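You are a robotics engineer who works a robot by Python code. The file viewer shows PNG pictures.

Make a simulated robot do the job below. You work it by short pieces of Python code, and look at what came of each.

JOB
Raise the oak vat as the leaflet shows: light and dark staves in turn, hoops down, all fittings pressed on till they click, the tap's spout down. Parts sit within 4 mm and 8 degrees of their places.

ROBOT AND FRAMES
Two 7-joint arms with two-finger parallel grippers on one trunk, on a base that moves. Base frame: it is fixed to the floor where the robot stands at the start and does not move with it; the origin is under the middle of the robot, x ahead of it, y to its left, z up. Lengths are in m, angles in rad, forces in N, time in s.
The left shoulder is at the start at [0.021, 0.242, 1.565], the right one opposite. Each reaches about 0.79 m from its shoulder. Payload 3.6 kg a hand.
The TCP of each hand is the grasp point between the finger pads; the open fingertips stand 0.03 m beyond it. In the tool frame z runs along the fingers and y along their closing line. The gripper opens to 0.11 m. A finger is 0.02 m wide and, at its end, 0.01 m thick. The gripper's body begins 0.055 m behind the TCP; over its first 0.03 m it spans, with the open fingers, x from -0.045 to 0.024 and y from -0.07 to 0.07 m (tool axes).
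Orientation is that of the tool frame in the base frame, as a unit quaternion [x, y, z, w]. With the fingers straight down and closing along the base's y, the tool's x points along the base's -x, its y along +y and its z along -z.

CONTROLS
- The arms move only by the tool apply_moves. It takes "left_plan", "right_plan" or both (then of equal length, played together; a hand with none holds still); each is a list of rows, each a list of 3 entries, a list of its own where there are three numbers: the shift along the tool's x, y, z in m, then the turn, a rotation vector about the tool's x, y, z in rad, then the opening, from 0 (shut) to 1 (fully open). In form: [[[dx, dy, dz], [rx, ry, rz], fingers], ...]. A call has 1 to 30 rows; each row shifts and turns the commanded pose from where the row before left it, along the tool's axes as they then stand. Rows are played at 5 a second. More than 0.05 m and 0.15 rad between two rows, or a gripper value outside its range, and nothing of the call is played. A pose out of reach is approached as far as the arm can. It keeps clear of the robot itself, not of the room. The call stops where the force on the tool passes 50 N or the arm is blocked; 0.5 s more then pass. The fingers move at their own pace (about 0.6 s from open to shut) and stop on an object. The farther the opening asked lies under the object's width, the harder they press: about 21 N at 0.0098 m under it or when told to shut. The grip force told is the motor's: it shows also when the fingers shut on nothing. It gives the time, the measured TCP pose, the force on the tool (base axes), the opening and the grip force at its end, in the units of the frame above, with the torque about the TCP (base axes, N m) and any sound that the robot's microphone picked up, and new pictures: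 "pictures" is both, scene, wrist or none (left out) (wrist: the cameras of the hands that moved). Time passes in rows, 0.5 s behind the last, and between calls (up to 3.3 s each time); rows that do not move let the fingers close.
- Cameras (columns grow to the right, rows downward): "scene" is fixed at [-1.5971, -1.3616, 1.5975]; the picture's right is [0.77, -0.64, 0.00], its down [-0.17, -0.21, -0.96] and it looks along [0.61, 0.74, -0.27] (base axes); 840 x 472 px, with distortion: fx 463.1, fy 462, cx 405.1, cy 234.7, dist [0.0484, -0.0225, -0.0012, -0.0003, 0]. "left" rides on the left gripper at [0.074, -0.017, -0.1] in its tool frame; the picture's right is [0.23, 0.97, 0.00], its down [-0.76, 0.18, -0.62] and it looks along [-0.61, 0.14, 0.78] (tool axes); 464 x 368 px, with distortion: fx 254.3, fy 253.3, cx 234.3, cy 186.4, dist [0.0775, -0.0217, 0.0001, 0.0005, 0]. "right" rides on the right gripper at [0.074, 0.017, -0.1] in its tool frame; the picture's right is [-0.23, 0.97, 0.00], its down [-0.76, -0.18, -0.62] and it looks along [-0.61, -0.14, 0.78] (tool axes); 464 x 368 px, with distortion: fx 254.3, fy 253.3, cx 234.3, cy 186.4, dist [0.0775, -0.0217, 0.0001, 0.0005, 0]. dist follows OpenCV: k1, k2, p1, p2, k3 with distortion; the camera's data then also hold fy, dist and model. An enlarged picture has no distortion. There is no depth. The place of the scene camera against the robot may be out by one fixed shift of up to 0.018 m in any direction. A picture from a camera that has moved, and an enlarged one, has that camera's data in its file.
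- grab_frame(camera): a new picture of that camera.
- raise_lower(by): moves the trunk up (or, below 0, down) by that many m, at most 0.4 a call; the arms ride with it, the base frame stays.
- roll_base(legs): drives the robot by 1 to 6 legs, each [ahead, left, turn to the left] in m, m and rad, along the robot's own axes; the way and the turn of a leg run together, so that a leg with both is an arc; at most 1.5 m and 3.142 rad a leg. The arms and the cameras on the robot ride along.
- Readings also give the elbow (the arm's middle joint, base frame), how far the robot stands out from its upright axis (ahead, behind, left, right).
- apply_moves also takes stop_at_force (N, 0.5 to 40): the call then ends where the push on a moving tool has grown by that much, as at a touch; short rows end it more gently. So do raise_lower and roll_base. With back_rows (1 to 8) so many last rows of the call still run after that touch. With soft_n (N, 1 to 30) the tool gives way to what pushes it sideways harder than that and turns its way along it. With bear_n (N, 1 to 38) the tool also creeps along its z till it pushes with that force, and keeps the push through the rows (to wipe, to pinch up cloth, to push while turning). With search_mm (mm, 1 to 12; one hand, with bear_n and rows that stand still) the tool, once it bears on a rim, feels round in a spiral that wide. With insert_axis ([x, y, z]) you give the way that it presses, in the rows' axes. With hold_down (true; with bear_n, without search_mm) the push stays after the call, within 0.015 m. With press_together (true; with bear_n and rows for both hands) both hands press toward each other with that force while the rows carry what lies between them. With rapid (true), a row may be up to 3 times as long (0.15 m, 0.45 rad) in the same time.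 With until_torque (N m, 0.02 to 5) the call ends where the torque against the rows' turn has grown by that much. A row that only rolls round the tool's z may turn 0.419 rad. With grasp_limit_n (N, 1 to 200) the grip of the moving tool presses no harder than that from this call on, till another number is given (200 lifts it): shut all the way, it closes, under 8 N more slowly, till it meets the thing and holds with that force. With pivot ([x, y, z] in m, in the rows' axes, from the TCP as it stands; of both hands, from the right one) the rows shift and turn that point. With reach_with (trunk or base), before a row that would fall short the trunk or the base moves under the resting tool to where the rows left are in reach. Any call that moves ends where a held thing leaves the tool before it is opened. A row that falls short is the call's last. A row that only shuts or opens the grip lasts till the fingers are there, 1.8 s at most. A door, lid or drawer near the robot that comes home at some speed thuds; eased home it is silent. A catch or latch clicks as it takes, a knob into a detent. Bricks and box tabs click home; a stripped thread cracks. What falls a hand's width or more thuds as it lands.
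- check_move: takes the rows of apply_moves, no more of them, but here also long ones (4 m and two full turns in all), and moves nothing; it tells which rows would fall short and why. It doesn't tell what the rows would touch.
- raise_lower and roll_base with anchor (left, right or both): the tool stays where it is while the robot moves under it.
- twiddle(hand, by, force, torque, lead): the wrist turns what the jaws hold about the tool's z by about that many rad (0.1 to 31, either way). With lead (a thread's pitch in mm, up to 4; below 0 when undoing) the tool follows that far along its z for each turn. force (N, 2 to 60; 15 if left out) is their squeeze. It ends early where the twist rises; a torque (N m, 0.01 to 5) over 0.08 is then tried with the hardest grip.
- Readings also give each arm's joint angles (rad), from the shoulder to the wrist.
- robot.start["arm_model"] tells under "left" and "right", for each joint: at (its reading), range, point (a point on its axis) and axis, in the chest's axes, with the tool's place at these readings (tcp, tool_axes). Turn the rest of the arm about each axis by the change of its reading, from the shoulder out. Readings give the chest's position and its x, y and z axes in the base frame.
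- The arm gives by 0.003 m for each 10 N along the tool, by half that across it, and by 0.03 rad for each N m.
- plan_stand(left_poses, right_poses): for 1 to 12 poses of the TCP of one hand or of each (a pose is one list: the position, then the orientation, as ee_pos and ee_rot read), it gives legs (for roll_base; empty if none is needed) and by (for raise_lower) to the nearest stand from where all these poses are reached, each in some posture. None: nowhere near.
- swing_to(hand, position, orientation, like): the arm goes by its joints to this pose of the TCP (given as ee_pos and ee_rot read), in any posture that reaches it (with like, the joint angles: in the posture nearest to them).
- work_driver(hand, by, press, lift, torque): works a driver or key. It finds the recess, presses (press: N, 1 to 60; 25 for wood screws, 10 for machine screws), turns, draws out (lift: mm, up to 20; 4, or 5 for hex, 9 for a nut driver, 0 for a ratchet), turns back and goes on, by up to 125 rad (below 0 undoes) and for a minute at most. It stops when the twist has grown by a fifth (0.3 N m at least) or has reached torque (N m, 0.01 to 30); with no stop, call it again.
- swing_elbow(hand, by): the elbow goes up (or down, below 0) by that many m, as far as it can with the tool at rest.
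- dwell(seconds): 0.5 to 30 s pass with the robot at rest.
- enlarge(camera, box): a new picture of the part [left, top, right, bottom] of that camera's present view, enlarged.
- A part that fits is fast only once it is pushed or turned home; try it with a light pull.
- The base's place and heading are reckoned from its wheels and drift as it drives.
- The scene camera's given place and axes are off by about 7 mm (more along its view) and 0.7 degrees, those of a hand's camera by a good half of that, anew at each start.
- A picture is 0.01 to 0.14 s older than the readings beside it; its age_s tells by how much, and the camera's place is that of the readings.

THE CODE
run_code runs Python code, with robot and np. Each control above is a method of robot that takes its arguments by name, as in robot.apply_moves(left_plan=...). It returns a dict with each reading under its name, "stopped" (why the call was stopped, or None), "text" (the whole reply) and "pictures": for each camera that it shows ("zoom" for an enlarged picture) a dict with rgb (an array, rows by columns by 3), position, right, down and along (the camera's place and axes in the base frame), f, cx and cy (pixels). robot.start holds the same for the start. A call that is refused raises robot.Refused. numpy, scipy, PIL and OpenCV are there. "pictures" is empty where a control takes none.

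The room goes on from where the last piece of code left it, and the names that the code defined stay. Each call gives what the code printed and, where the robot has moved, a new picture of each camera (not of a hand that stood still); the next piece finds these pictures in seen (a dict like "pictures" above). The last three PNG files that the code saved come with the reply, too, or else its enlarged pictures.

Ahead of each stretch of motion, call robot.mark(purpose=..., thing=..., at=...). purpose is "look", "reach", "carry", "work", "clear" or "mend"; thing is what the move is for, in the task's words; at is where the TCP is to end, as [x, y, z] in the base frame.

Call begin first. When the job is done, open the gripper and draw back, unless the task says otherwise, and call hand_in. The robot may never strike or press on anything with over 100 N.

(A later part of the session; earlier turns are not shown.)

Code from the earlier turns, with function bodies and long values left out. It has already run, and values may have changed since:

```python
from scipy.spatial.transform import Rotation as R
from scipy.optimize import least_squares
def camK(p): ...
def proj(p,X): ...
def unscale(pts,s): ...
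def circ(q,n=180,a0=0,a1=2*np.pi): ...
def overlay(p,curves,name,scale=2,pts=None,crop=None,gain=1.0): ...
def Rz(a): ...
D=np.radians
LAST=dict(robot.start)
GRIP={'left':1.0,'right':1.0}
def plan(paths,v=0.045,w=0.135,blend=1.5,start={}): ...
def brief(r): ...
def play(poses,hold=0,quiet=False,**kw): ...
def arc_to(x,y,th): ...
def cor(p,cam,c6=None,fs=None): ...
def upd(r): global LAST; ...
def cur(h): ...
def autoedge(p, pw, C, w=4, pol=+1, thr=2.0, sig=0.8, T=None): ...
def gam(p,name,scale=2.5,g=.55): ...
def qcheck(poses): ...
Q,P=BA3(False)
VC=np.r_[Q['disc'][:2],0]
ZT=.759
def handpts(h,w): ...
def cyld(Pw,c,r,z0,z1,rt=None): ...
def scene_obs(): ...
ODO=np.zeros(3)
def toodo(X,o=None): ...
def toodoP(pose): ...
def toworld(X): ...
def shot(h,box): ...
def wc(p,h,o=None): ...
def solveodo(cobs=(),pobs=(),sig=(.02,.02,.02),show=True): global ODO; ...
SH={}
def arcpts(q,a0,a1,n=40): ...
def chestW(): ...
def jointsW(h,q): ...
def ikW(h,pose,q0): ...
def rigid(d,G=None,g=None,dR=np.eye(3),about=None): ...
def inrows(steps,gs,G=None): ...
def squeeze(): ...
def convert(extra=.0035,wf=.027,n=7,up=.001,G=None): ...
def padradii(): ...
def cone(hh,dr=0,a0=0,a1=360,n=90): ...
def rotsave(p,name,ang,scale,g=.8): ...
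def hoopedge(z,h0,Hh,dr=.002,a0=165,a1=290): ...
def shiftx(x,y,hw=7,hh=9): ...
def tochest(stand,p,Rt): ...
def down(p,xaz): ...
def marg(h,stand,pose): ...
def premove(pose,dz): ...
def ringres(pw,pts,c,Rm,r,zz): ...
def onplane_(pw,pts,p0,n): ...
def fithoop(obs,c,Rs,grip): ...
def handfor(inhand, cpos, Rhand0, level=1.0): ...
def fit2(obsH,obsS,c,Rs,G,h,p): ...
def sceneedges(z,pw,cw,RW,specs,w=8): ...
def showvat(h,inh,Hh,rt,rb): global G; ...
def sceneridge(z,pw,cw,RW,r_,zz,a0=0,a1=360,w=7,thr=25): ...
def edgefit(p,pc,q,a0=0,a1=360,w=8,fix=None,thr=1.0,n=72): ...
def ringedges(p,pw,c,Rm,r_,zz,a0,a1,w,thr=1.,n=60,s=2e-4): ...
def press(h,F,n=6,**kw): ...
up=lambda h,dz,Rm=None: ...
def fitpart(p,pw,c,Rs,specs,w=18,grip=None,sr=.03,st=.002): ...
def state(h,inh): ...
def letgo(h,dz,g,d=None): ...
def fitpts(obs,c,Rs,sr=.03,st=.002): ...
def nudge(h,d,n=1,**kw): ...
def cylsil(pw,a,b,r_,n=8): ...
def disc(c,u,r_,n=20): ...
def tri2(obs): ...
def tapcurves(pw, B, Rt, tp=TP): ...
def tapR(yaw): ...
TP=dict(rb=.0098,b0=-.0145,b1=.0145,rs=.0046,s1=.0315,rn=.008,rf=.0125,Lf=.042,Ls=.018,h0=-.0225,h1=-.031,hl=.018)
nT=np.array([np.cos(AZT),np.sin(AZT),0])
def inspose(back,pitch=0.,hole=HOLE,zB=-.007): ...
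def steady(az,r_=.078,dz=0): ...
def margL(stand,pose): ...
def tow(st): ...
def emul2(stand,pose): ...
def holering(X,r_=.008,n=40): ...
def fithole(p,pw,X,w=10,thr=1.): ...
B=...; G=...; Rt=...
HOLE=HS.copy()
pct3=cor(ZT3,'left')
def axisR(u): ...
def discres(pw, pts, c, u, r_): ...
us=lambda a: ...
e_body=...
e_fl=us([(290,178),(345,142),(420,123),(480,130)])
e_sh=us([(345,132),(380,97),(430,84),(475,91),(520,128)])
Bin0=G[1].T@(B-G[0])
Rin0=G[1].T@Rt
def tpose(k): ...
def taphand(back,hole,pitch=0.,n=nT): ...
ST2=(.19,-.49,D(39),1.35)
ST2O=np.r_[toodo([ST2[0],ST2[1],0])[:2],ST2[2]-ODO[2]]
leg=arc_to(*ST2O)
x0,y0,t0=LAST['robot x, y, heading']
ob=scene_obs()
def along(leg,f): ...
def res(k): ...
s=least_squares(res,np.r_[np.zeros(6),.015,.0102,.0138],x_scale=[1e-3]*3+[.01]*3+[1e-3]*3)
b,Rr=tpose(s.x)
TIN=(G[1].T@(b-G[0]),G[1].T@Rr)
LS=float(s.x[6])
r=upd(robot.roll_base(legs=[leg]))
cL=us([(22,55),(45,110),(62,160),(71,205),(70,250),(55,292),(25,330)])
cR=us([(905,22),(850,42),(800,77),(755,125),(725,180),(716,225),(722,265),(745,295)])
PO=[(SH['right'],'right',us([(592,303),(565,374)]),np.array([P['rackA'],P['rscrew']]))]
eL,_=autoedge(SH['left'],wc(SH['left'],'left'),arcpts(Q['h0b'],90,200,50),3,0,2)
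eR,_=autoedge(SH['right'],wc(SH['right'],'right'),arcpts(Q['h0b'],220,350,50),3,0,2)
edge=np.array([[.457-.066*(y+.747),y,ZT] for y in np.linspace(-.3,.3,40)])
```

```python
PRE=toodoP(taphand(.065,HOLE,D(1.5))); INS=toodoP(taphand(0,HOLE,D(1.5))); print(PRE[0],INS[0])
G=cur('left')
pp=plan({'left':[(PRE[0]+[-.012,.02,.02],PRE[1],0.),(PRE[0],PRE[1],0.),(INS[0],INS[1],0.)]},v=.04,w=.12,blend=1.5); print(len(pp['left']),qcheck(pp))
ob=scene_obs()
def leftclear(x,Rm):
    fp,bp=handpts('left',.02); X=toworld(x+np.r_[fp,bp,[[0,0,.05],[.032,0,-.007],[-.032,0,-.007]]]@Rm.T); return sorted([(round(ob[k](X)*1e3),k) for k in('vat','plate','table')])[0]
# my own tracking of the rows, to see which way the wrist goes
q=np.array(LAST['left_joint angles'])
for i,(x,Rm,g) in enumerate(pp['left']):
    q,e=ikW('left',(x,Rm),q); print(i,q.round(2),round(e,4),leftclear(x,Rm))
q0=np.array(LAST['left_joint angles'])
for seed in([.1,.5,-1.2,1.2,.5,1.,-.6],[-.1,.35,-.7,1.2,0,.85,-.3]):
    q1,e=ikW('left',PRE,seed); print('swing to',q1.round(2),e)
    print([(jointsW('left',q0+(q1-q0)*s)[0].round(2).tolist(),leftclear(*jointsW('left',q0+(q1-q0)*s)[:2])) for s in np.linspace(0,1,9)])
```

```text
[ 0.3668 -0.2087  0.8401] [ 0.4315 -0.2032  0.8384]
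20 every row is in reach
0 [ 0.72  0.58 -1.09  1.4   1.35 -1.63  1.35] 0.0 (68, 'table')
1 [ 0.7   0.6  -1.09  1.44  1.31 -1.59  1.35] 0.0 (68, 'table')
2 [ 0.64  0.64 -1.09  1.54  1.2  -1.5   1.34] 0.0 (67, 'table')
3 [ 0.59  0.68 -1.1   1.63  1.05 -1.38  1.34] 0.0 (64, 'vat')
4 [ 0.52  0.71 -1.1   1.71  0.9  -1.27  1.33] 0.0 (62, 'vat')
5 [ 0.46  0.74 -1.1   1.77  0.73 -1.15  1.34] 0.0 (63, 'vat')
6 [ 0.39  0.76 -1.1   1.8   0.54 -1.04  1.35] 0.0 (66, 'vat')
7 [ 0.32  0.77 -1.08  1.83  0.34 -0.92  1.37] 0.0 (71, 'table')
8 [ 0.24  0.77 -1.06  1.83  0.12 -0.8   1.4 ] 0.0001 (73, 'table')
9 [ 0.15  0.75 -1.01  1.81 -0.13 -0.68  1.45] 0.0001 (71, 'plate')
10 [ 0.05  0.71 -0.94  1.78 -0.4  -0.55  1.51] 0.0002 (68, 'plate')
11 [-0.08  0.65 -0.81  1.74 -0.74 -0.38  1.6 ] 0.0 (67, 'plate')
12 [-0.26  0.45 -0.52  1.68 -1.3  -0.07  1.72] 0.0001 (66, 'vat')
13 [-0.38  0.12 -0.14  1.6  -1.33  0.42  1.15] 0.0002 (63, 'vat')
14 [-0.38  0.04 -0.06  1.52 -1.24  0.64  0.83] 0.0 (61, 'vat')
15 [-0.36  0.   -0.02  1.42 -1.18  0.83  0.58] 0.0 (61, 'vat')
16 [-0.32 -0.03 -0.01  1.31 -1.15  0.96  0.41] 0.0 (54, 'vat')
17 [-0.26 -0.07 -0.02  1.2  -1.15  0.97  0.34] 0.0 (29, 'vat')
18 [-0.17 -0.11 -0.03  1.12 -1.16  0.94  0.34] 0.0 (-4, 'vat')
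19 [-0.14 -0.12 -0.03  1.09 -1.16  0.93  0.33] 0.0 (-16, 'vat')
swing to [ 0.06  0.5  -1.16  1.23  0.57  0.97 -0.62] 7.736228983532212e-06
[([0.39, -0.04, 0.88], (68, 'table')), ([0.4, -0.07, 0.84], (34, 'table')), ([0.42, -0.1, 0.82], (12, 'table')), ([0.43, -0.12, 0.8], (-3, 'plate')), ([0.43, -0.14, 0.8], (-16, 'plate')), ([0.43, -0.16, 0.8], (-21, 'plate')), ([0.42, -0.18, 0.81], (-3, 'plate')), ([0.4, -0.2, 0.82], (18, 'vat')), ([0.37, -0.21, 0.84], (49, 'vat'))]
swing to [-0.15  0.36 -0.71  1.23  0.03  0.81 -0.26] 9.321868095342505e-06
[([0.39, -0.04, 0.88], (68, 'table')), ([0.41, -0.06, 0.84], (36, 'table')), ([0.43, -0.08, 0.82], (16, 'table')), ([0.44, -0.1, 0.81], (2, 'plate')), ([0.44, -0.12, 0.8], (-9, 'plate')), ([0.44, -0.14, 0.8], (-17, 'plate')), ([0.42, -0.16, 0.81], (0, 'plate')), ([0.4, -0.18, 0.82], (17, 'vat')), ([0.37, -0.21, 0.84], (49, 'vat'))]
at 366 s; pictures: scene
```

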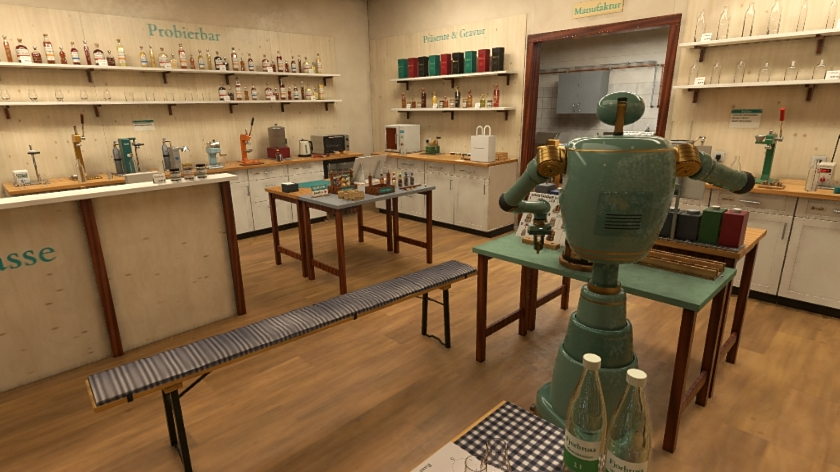

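```python
SP=toodoP(steady(220,.080,.008)); GR=cur('right')
pl_=plan({'left':[(PRE[0]+[-.03,.04,.025],R.from_matrix([G[1],PRE[1]]).mean([.25,.75]).as_matrix(),0.),(PRE[0]+[-.018,0,.004],PRE[1],0.),(PRE[0],PRE[1],0.)]},v=.03,w=.105,blend=1.5)['left']
pr_=plan({'right':[(SP[0]+[.01,-.06,.03],SP[1],0.),(SP[0]+[0,0,.012],SP[1],0.),(SP[0],SP[1],0.)]},v=.022,w=.1,blend=2)['right']; print(len(pl_),len(pr_))
pr_=[pr_[0]]*(len(pl_)-len(pr_))+pr_; pp={'left':pl_,'right':pr_}; t_=qcheck(pp); print(t_)
top=lambda X:cyld(X,VC,.019,1.0,1.128); fp,bp=handpts('right',.0); bp2=np.r_[bp,[[-.045,y,z] for y in np.linspace(-.06,.06,25) for z in(-.055,-.07)]]
cr=min(top(toworld(x+np.r_[fp,bp2]@Rm.T)) for x,Rm,g in pr_); cl=min(leftclear(x,Rm) for x,Rm,g in pl_); print(cr,cl)
if t_.startswith('every') and cr>.01 and cl[0]>40:
    r=play(pp,pictures='wrist')
    for h in('left','right'):
        p=shot(h,[0,0,464,368]); SH[h]=p
        overlay(wc(p,h),[circ(Q['h0'])[::3],holering(HOLE,.0081,16),arcpts([*VC[:2],1.0245,.0945],0,360,90)],h+'.png',2,gain=1.4)
```

```text
20 17
every row is in reach
0.015999999999999865 (49, 'vat')
t=369.9 stopped=None
 left p=[ 0.3679 -0.2091  0.8413] F=[0.1, -1.1, -0.8] M=[0.0, 0.01, -0.01] w=0.0201 gf=21.1 q=[ 0.1   0.51 -1.22  1.23 -1.99 -1.    3.01]
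 right p=[ 0.5066 -0.2437  1.0637] F=[0.0, 0.5, -0.2] M=[-0.03, 0.0, -0.02] w=0.0000 gf=16.3 q=[ 1.05  0.19 -1.2   1.67  1.89 -2.33  2.14] 
 left joints allow a turn about the tool's z of: [6.283, 0.0] | right joints allow a turn about the tool's z of: [0.873, -5.236]
 err left [ 0.2 -0.8  1. ] mm [ 0.09 -0.12 -0.19] deg; rows 19
 err right [0.3 1.4 0.8] mm [-0.17  0.03 -0.19] deg; rows 19
at 370 s; pictures: scene, right, left, left.png, right.png
```

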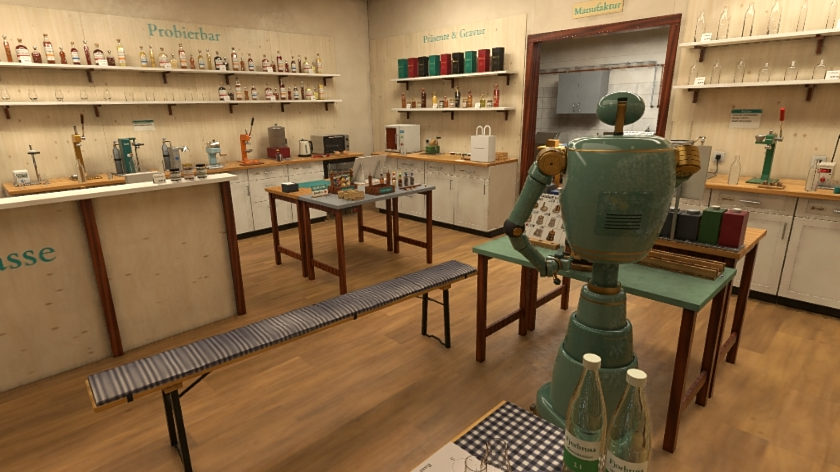

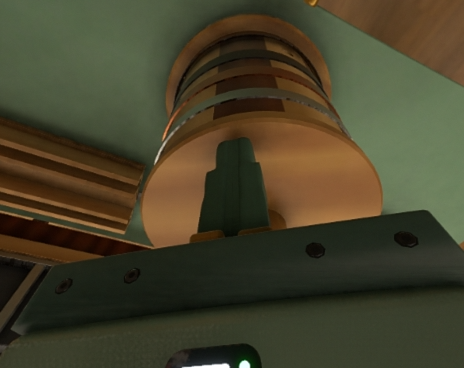

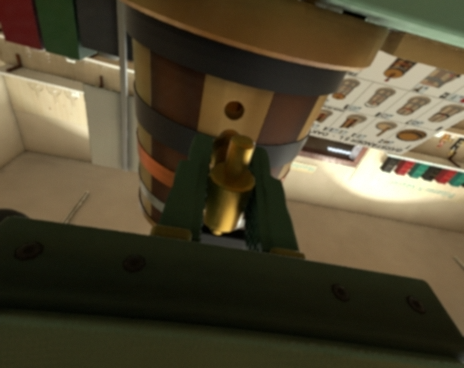

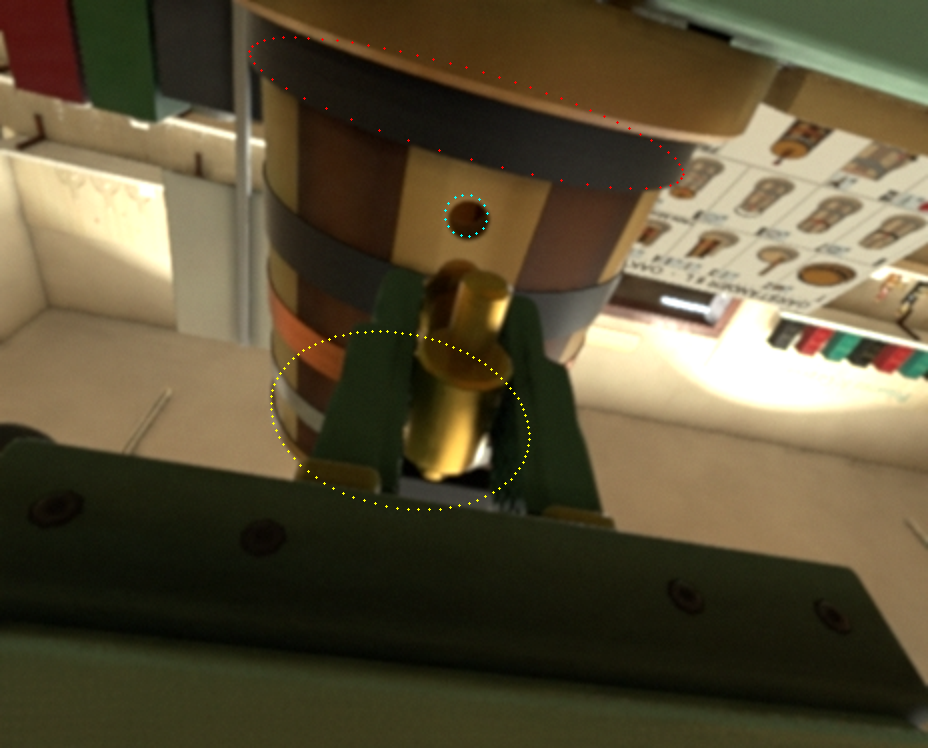

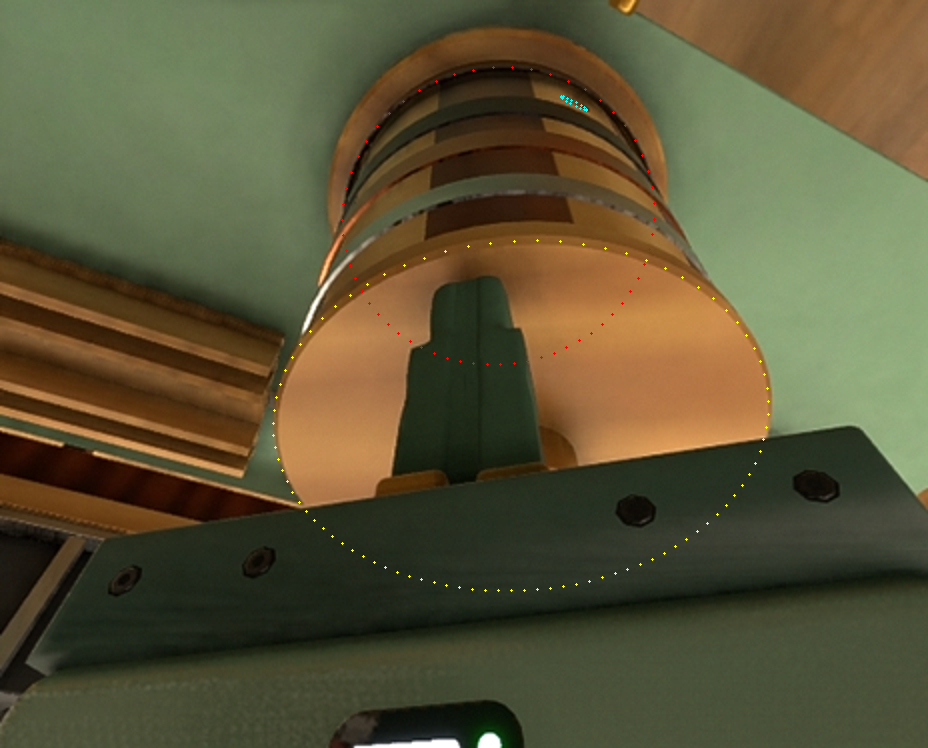

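```python
zh=shot('left',[210,90,260,140]); pwh=wc(zh,'left'); RH=[.0081]; HL=fithole(zh,pwh,HOLE+[0,0,.001],14)
inner=[holering(HL+(-nT*np.cos(a)-np.array([0,0,np.sin(a)]))*.0163,.0081,24) for a in(0,D(3))]
overlay(pwh,[holering(HL,RH[0],24)]+inner,'a.png',2,gain=1.6)
G=cur('left'); z3=shot('left',[195,120,270,200]); p3=cor(z3,'left'); b=G[0]+G[1]@TIN[0]; Rr=G[1]@TIN[1]
overlay(p3,tapcurves(p3,b,Rr,dict(TP,rb=.0104))+[disc(b+Rr[:,0]*(.042+LS),Rr[:,0],.0076)],'b.png',2,gain=1.8)
zs=robot.enlarge(camera='scene',box=[535,240,595,290])['pictures']['zoom']; gam(zs,'z.png',1.6,.7)
INS=toodoP(taphand(-.012,HL,D(1.5))); print(qcheck(plan({'left':[(INS[0],INS[1],0.)]},v=.01)))
```

```text
hole [ 0.4715 -0.1889  0.8397] r 0.0081 n 58 res 0.04
every row is in reach
at 370 s; pictures: scene, a.png, b.png, z.png
```

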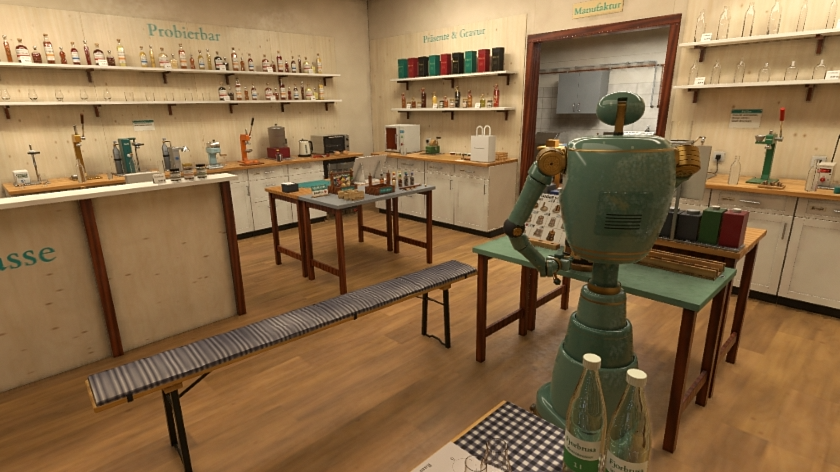

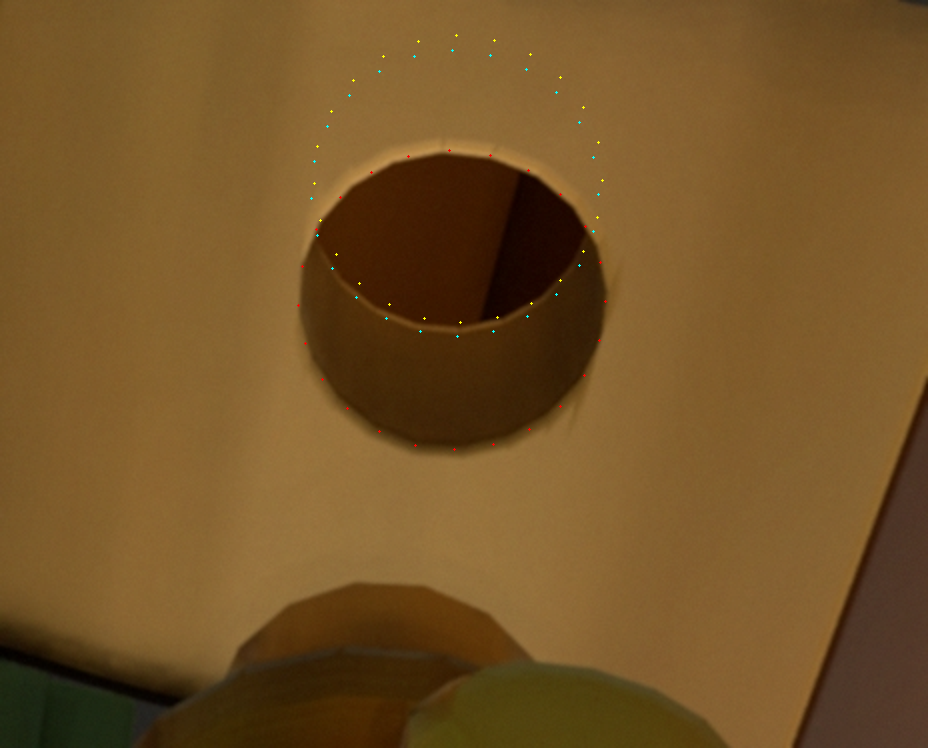

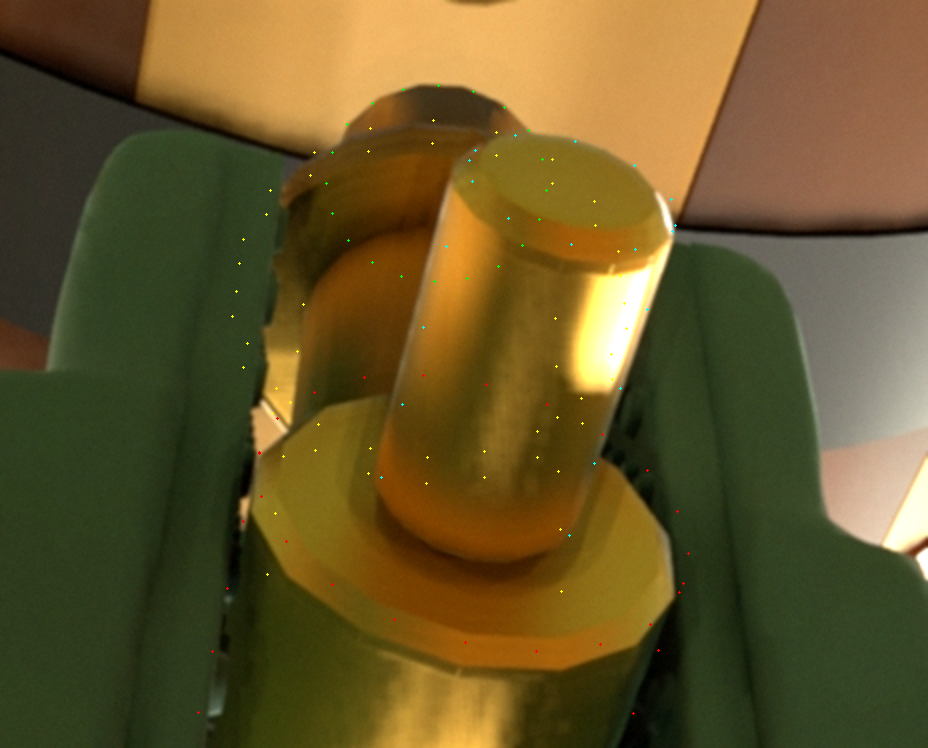

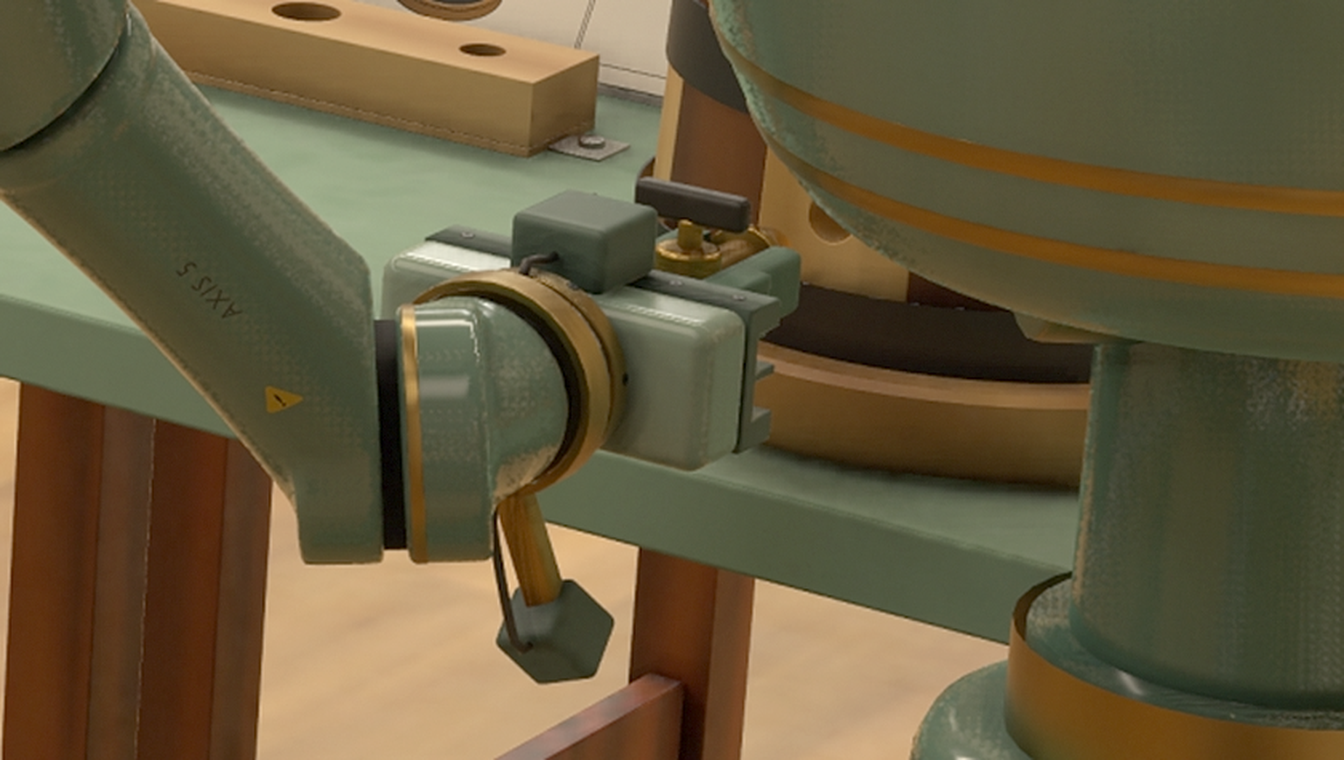

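```python
robot.mark(purpose='work',thing='tap',at=list(map(float,toodo(taphand(0,HL,D(2))[0]))))
A1=toodoP(taphand(.0190,HL,D(2))); GR=cur('right'); GL=cur('left')
pl_=plan({'left':[(A1[0]-A1[1][:,2]*.015,A1[1],0.),(A1[0],A1[1],0.)]},v=.008,w=.05,blend=1.2)['left']; n=len(pl_)-1
pr_=[(GR[0]+[0,0,-.0165*i/n],GR[1],0.) for i in range(n+1)]
r=play({'left':pl_,'right':pr_},pictures='wrist')
def tapview():
    G=cur('left'); b=G[0]+G[1]@TIN[0]; Rr=G[1]@TIN[1]; tip=b+Rr[:,0]*(.042+LS)
    zh=shot('left',[208,105,258,155]); pwh=wc(zh,'left'); print('tip',toworld(tip).round(4),'axis',(Rz(ODO[2])@Rr[:,0]).round(3),'spout',(Rz(ODO[2])@Rr[:,1]).round(3))
    return zh,pwh,toworld(tip),Rz(ODO[2])@Rr
zh,pwh,tip,Rw=tapview()
overlay(pwh,[holering(HL,.0081,30),disc(tip,Rw[:,0],.0076,30)],'a.png',2,gain=1.8)
zr=shot('right',[262,22,322,72]); pwr=wc(zr,'right'); overlay(pwr,[holering(HL,.0081,20),disc(tip,Rw[:,0],.0076,20),disc(tip-Rw[:,0]*LS,Rw[:,0],.0125,20)],'b.png',2,gain=1.8)
```

```text
t=371.8 stopped=None
 left p=[ 0.4124 -0.2049  0.8403] F=[-0.6, 0.3, -2.2] M=[-0.01, 0.01, -0.01] w=0.0201 gf=21.2 q=[ 0.18  0.43 -1.23  1.15 -1.99 -0.92  3.  ]
 right p=[ 0.5065 -0.2443  1.055 ] F=[0.9, -3.9, 19.5] M=[-0.12, -0.01, -0.02] w=0.0000 gf=16.2 q=[ 1.03  0.19 -1.19  1.66  1.85 -2.31  2.11] 
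 left joints allow a turn about the tool's z of: [6.283, 0.0] | right joints allow a turn about the tool's z of: [0.873, -5.236]
 err left [-0.3 -1.1 -0.5] mm [ 0.04 -0.   -0.1 ] deg; rows 7
 err right [ 0.3 -1.5  7.6] mm [ 0.18 -0.02 -0.02] deg; rows 7
tip [ 0.4671 -0.1904  0.8393] axis [ 0.997  0.072 -0.035] spout [-0.035 -0.002 -0.999]
at 372 s; pictures: scene, right, left, a.png, b.png
```

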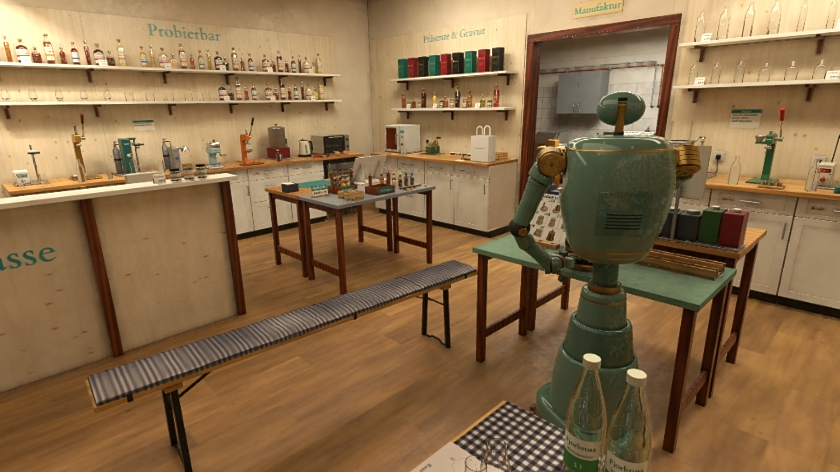

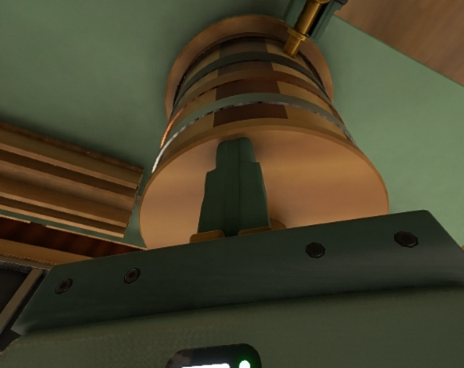

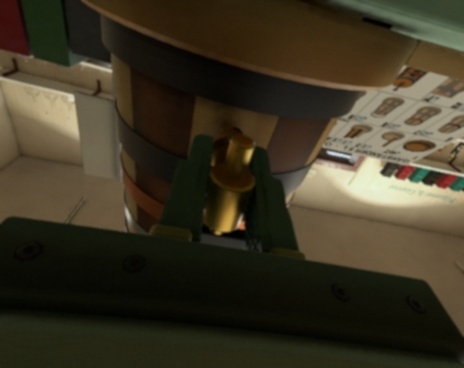

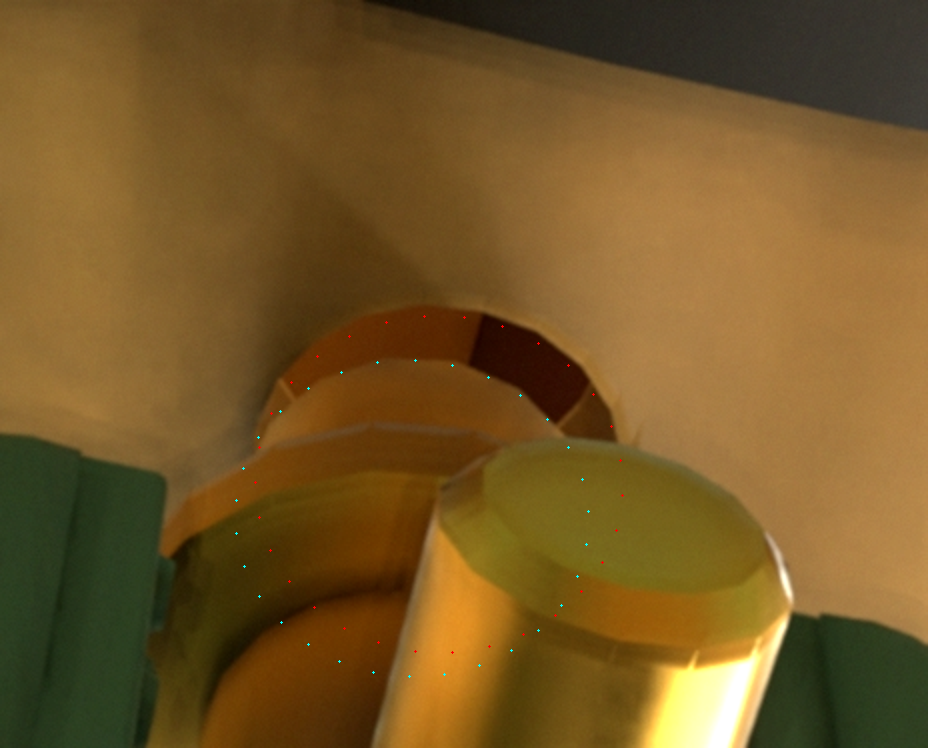

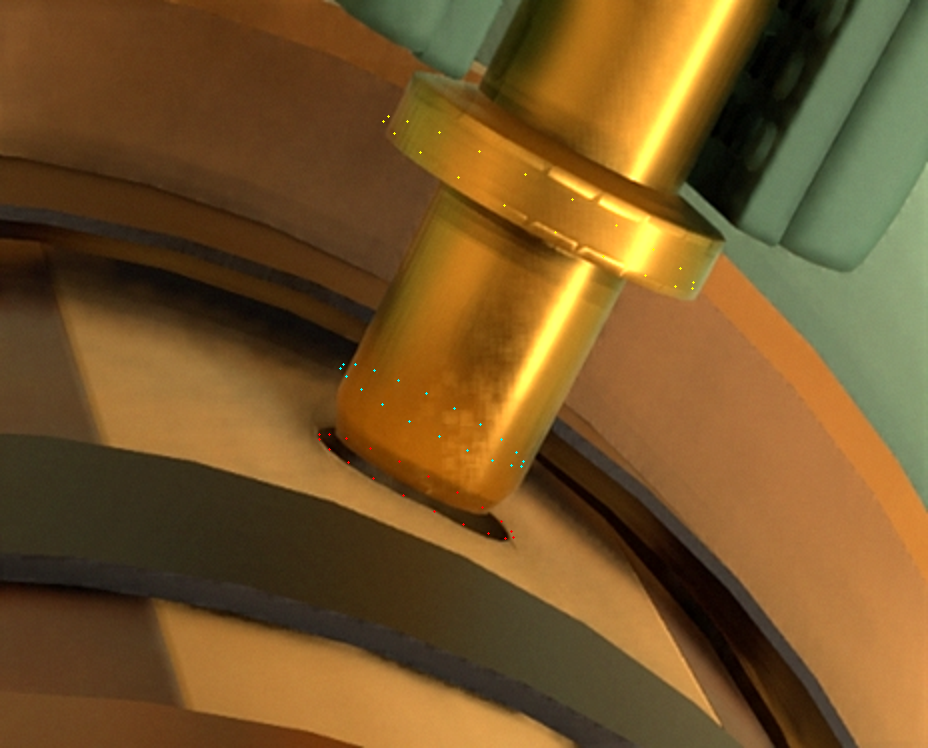

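```python
print(cur('left')); print(cur('right')); print(GRIP)
```

```text
(array([ 0.4123, -0.2046,  0.8402]), array([[-0.0195, -0.0732,  0.9971],
       [-0.0062,  0.9973,  0.0731],
       [-0.9998, -0.0048, -0.0199]]))
(array([ 0.5069, -0.2446,  1.0548]), array([[-0.761 , -0.6488, -0.0001],
       [-0.6488,  0.761 ,  0.0002],
       [-0.    ,  0.0002, -1.    ]]))
{'left': 0.0, 'right': 0.0}
at 372 s; pictures: none, as the robot has not moved
```

```python
G=cur('left'); tz=G[1][:,2]; ty=G[1][:,1]
robot.mark(purpose='work',thing='tap',at=list(map(float,G[0]+tz*0.019)))
R0=G[1]
rows=[[[0,0.0006,0.001],[0,0,0],0.0]]+[[[0,0,0.002],[0,0,0],0.0]]*4
r=upd(robot.apply_moves(left_plan=rows,stop_at_force=5)); brief(r)
print((cur('left')[0]-G[0])@R0)
from PIL import Image
z=robot.enlarge(camera='right',box=[242,2,342,92])
z=robot.enlarge(camera='left',box=[183,80,283,180])
```

```text
t=373.7 stopped=None
 left p=[ 0.423  -0.2039  0.839 ] F=[0.7, -0.7, -2.0] M=[0.01, -0.01, -0.02] w=0.0201 gf=21.2 q=[ 0.2   0.4  -1.23  1.13 -1.98 -0.92  3.  ]
 right p=[ 0.5065 -0.2442  1.055 ] F=[0.6, -2.3, 18.1] M=[-0.12, 0.07, -0.03] w=0.0000 gf=16.4 q=[ 1.03  0.19 -1.19  1.66  1.85 -2.31  2.11] 
 left joints allow a turn about the tool's z of: [6.283, 0.0]
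[0.0012 0.0005 0.0099]
at 374 s; pictures: scene, left, 665_zoom.png, 666_zoom.png
```

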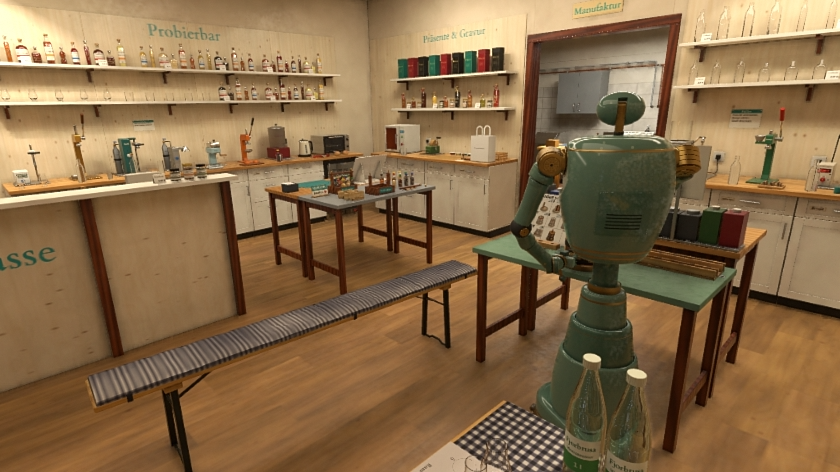

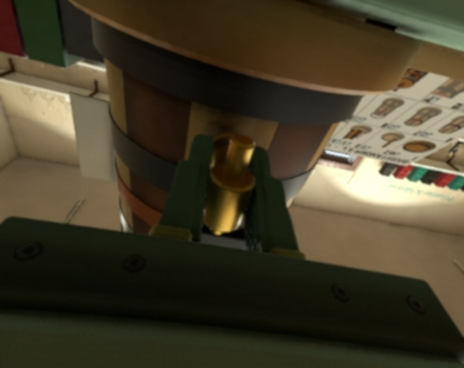

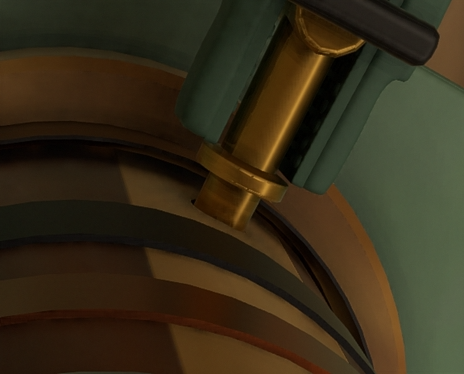

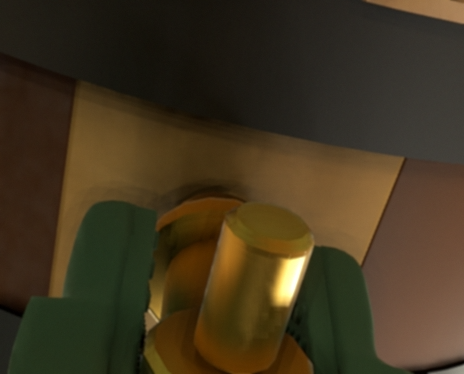

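```python
G1=cur('left')
r=press('left',20,8)
print((cur('left')[0]-G1[0])@G1[1])
z=robot.enlarge(camera='right',box=[242,2,342,92])
```

```text
t=375.5 stopped=None
 left p=[ 0.4304 -0.2006  0.8375] F=[-20.5, -1.6, 0.6] M=[-0.02, -0.06, 0.0] w=0.0201 gf=20.6 q=[ 0.22  0.38 -1.23  1.09 -1.98 -0.91  3.02]
 right p=[ 0.5063 -0.2442  1.055 ] F=[4.6, -0.1, 16.5] M=[-0.1, -0.05, -0.02] w=0.0000 gf=16.4 q=[ 1.03  0.19 -1.19  1.66  1.85 -2.31  2.11] 
 left joints allow a turn about the tool's z of: [6.283, 0.0] | heard: snap
[0.0008 0.0019 0.0084]
at 376 s; pictures: scene, left, 670_zoom.png
```

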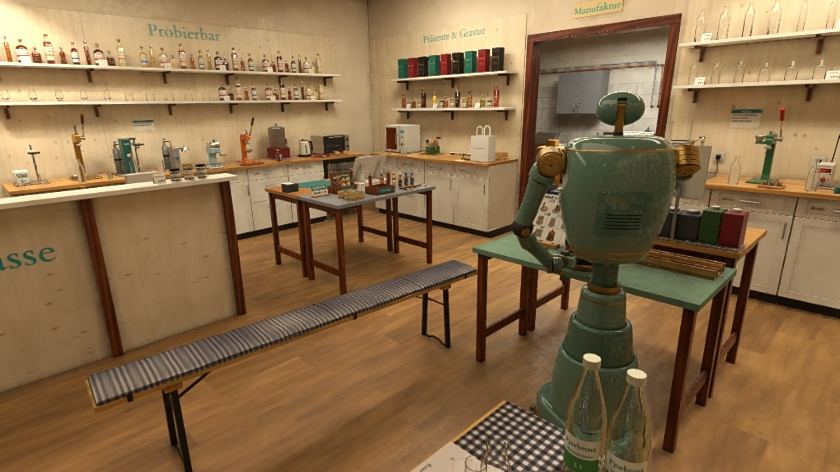

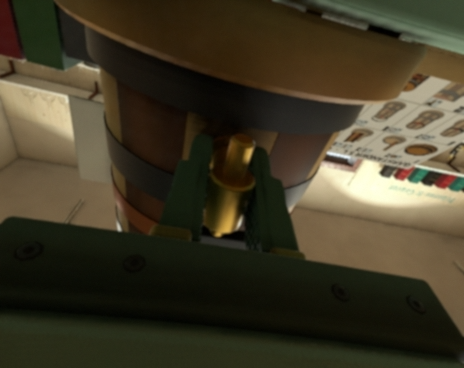

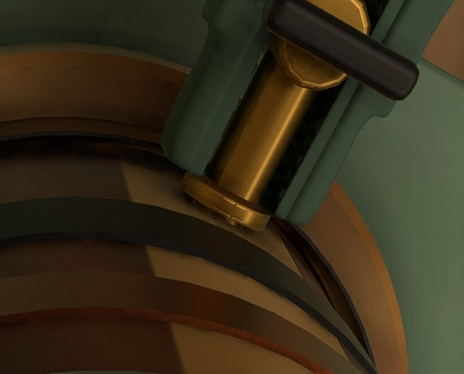

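```python
G2=cur('left')
r=upd(robot.apply_moves(left_plan=[[[0,0,-0.003],[0,0,0],0.0]]*3)); brief(r)
print((cur('left')[0]-G2[0])@G2[1])
z=robot.enlarge(camera='right',box=[242,2,342,92])
```

```text
t=376.3 stopped=None
 left p=[ 0.4304 -0.2006  0.8376] F=[-2.6, -0.7, -6.2] M=[0.03, 0.03, -0.04] w=0.0201 gf=20.9 q=[ 0.22  0.38 -1.23  1.1  -1.98 -0.91  3.01]
 right p=[ 0.5065 -0.2442  1.055 ] F=[1.1, -0.8, 18.3] M=[-0.11, 0.01, -0.03] w=0.0000 gf=16.8 q=[ 1.03  0.19 -1.19  1.66  1.85 -2.31  2.11] 
 left joints allow a turn about the tool's z of: [6.283, 0.0]
[-0.  0.  0.]
at 376 s; pictures: scene, 674_zoom.png
```

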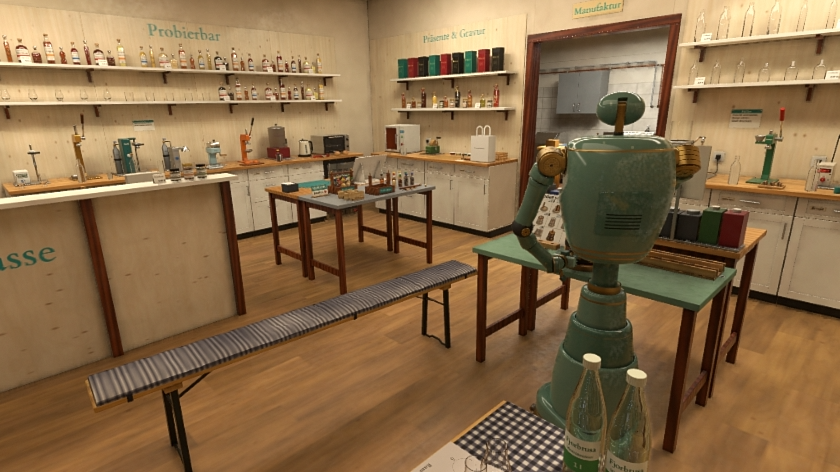

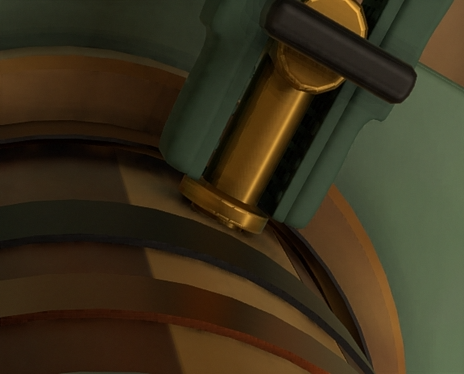

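```python
r=upd(robot.apply_moves(left_plan=[[[0.0005,0,-0.0018],[0,0,0],0.0]]*2)); brief(r)
print((cur('left')[0]-G2[0])@G2[1])
z=robot.enlarge(camera='right',box=[262,27,322,77])
```

```text
t=376.8 stopped=None
 left p=[ 0.4304 -0.2006  0.8376] F=[4.2, 0.5, -6.5] M=[0.01, 0.13, -0.07] w=0.0201 gf=21.1 q=[ 0.22  0.39 -1.23  1.1  -1.98 -0.91  3.01]
 right p=[ 0.5066 -0.2442  1.055 ] F=[-0.5, -1.1, 18.0] M=[-0.14, 0.02, -0.03] w=0.0000 gf=16.4 q=[ 1.03  0.19 -1.19  1.66  1.85 -2.31  2.11] 
 left joints allow a turn about the tool's z of: [6.283, 0.0]
[-0.0001 -0.     -0.    ]
at 377 s; pictures: scene, 678_zoom.png
```

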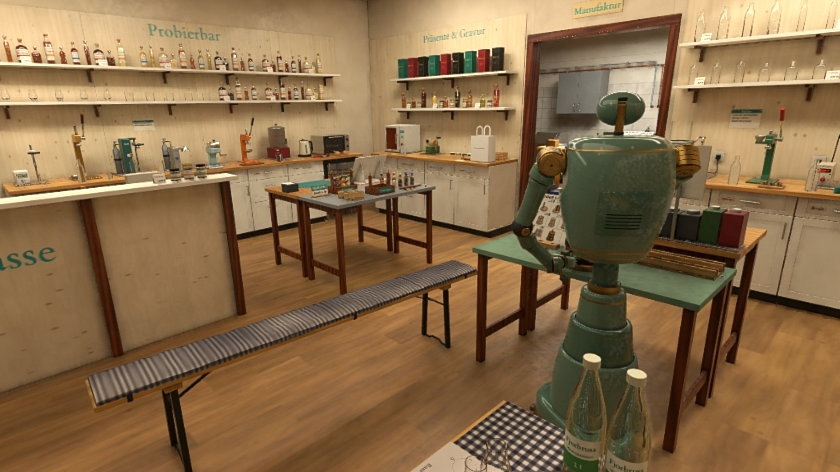

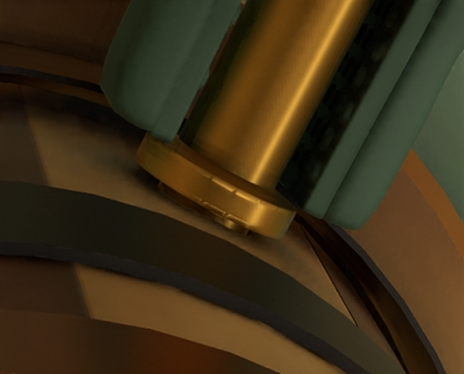

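```python
GL=cur('left'); GR=cur('right')
for d in (0.06,0.10,0.13):
    c=robot.check_move(left_plan=[[[0,0,-d],[0,0,0],0.5]])
    print(d,c['text'][:400])
v=GR[1].T@np.array([0,0,0.05]); v2=GR[1].T@np.array([-0.07,-0.13,0.04])
c=robot.check_move(right_plan=[[list(map(float,v)),[0,0,0],0.0],[list(map(float,v2)),[0,0,0],0.6]]); print(c['text'][:600])
print(r['text'])
```

```text
0.06 every row is in reach
0.1 every row is in reach
0.13 every row is in reach
right hand would fall short: row 2 (row 2: the arm would meet the robot's body; short by 0.005 m and 0.0 rad; the last pose is in reach with the trunk moved by -0.05 m; with reach_with the robot looks for a place from which the rows are in reach)
clock: 376.8
left_ee_pos: [0.4304, -0.2006, 0.8376]
left_ee_rot: [-0.029, 0.715, 0.026, 0.698]
left_ft_force: [4.2, 0.5, -6.5]
left_moment: [0.01, 0.13, -0.07]
left_gripper_width: 0.0201
left_gripper_force: 21.1
left_joint angles: [0.22, 0.386, -1.234, 1.098, -1.981, -0.913, 3.012]
left_elbow: [0.0509, -0.1708, 1.0557]
right_ee_pos: [0.5066, -0.2442, 1.055]
right_ee_rot: [-0.345, 0.939, 0.0, -0.001]
right_ft_force: [-0.5, -1.1, 18.0]
right_moment: [-0.14, 0.02, -0.03]
right_gripper_width: 0.0
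right_gripper_force: 16.4
right_joint angles: [1.028, 0.194, -1.194, 1.663, 1.852, -2.311, 2.114]
right_elbow: [0.5927, -0.5141, 1.1869]
left joints allow a turn about the tool's z of: [6.283, 0.0]
trunk travel left (down, up): [-0.463, 0.3]
robot x, y, heading: [0.1849, -0.492, 0.689]
stands out: [0.463, 0.32, 0.409, 0.339]
chest position: [0.1992, -0.4832, 1.3497]
chest axes: [[0.7724, 0.6338, -0.0411], [-0.6344, 0.773, 0.0002], [0.0319, 0.026, 0.9992]]
at 377 s; pictures: scene
```

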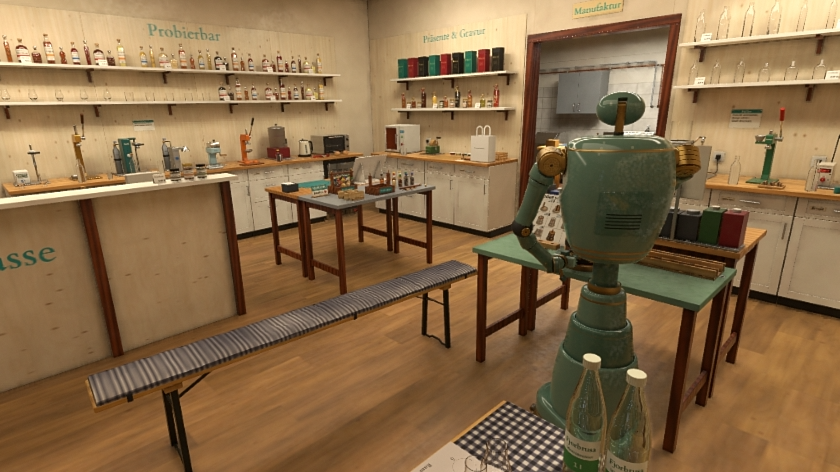

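```python
GL=cur('left'); GR=cur('right')
Ls=[[[0,0,0.002],[0,0,0],0.0],[[0,0,0],[0,0,0],0.38],[[0,0,-0.012],[0,0,0],0.38],[[0,0,-0.022],[0,0,0],0.38],[[0,0,-0.026],[0,0,0],0.38],[[0,0,-0.024],[0,0,0],0.5],[[0,0,-0.018],[0,0,0],0.7],[[0,0,-0.01],[0,0,0],0.85],[[0,0,-0.004],[0,0,0],0.9]]
steps=[(0,0,0,0),(0,0,0,0),(0,0,0.016,0),(0,-0.002,0.026,0),(0,-0.016,0.02,0.1),(0,-0.034,0.006,0.35),(0,-0.04,0,0.6),(0,-0.036,0,0.8),(0,-0.016,0,0.9)]
Rs=[[list(map(float,GR[1].T@np.array(s[:3]))),[0,0,0],float(s[3])] for s in steps]
c=robot.check_move(left_plan=Ls,right_plan=Rs); print(c['text'])
if 'every row is in reach' in c['text'] and 'short' not in c['text']:
    robot.mark(purpose='clear',thing='tap',at=list(map(float,GL[0]-GL[1][:,2]*0.114)))
    r=upd(robot.apply_moves(left_plan=Ls,right_plan=Rs)); GRIP['left']=0.9; GRIP['right']=0.9; brief(r)
```

```text
every row is in reach
t=379.2 stopped=None
 left p=[ 0.3141 -0.2109  0.8402] F=[-0.1, 0.4, -0.2] M=[-0.04, -0.01, 0.01] w=0.0993 gf=0.1 q=[ 0.06  0.62 -1.3   1.31 -1.88 -1.11  3.  ]
 right p=[ 0.5075 -0.3879  1.1141] F=[-0.2, -0.2, 0.2] M=[0.03, -0.01, 0.0] w=0.0992 gf=0.1 q=[ 1.15  0.63 -1.25  2.28  2.14 -2.3   2.38] 
 left joints allow a turn about the tool's z of: [6.283, 0.0] | right joints allow a turn about the tool's z of: [0.698, -5.76]
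at 379 s; pictures: scene, right, left
```

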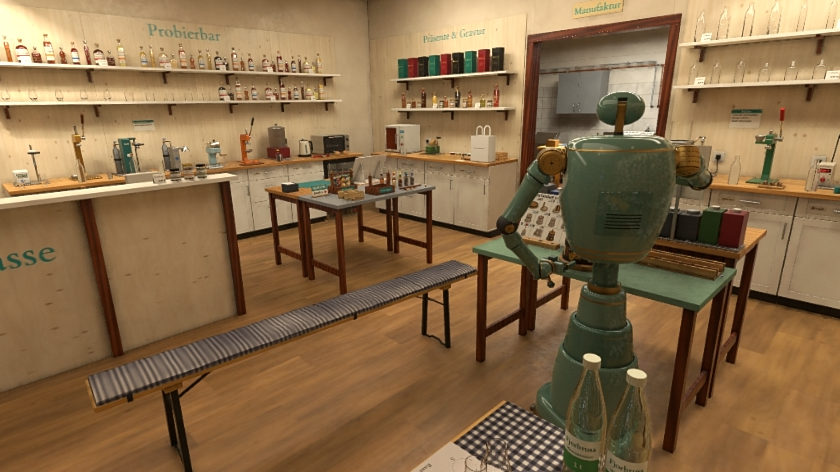

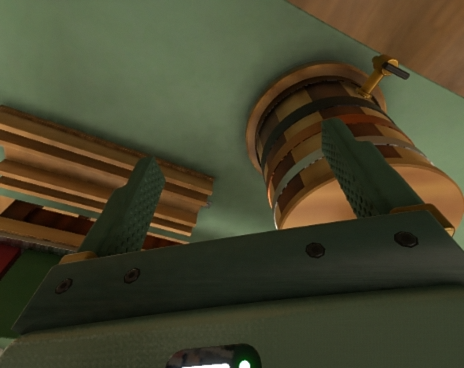

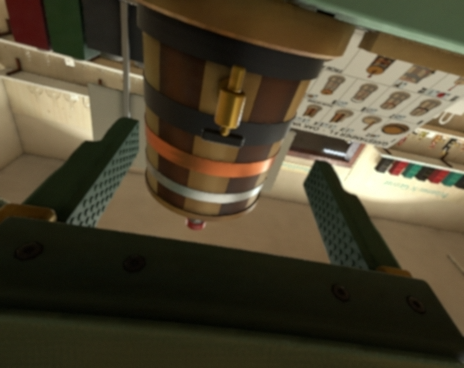

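```python
a=robot.enlarge(camera='left',box=[110,0,370,240])['pictures']['zoom']
b=robot.enlarge(camera='right',box=[230,40,464,240])['pictures']['zoom']
c=robot.enlarge(camera='left',box=[290,30,464,170])['pictures']['zoom']
Image.fromarray(a['rgb'][::-1,::-1]).resize((a['rgb'].shape[1]*2,a['rgb'].shape[0]*2),Image.LANCZOS).save('fa.png')
Image.fromarray(b['rgb']).resize((b['rgb'].shape[1]*2,b['rgb'].shape[0]*2),Image.LANCZOS).save('fb.png')
Image.fromarray(c['rgb'][::-1,::-1]).resize((c['rgb'].shape[1]*2,c['rgb'].shape[0]*2),Image.LANCZOS).save('fc.png')
import glob,os
print(sorted(glob.glob('*.png'),key=os.path.getmtime)[:60])
```

```text
['tmp.png', 'z4.png', 'z3.png', 'z1.png', 'scene.png', 'z2.png', 'before_hoop.png', 'after_hoop.png', 'c.png', 'L5.png', 'L1.png', 'left.png', 'right.png', 'z.png', 'a.png', 'b.png', 'fa.png', 'fb.png', 'fc.png']
at 379 s; pictures: fa.png, fb.png, fc.png
```

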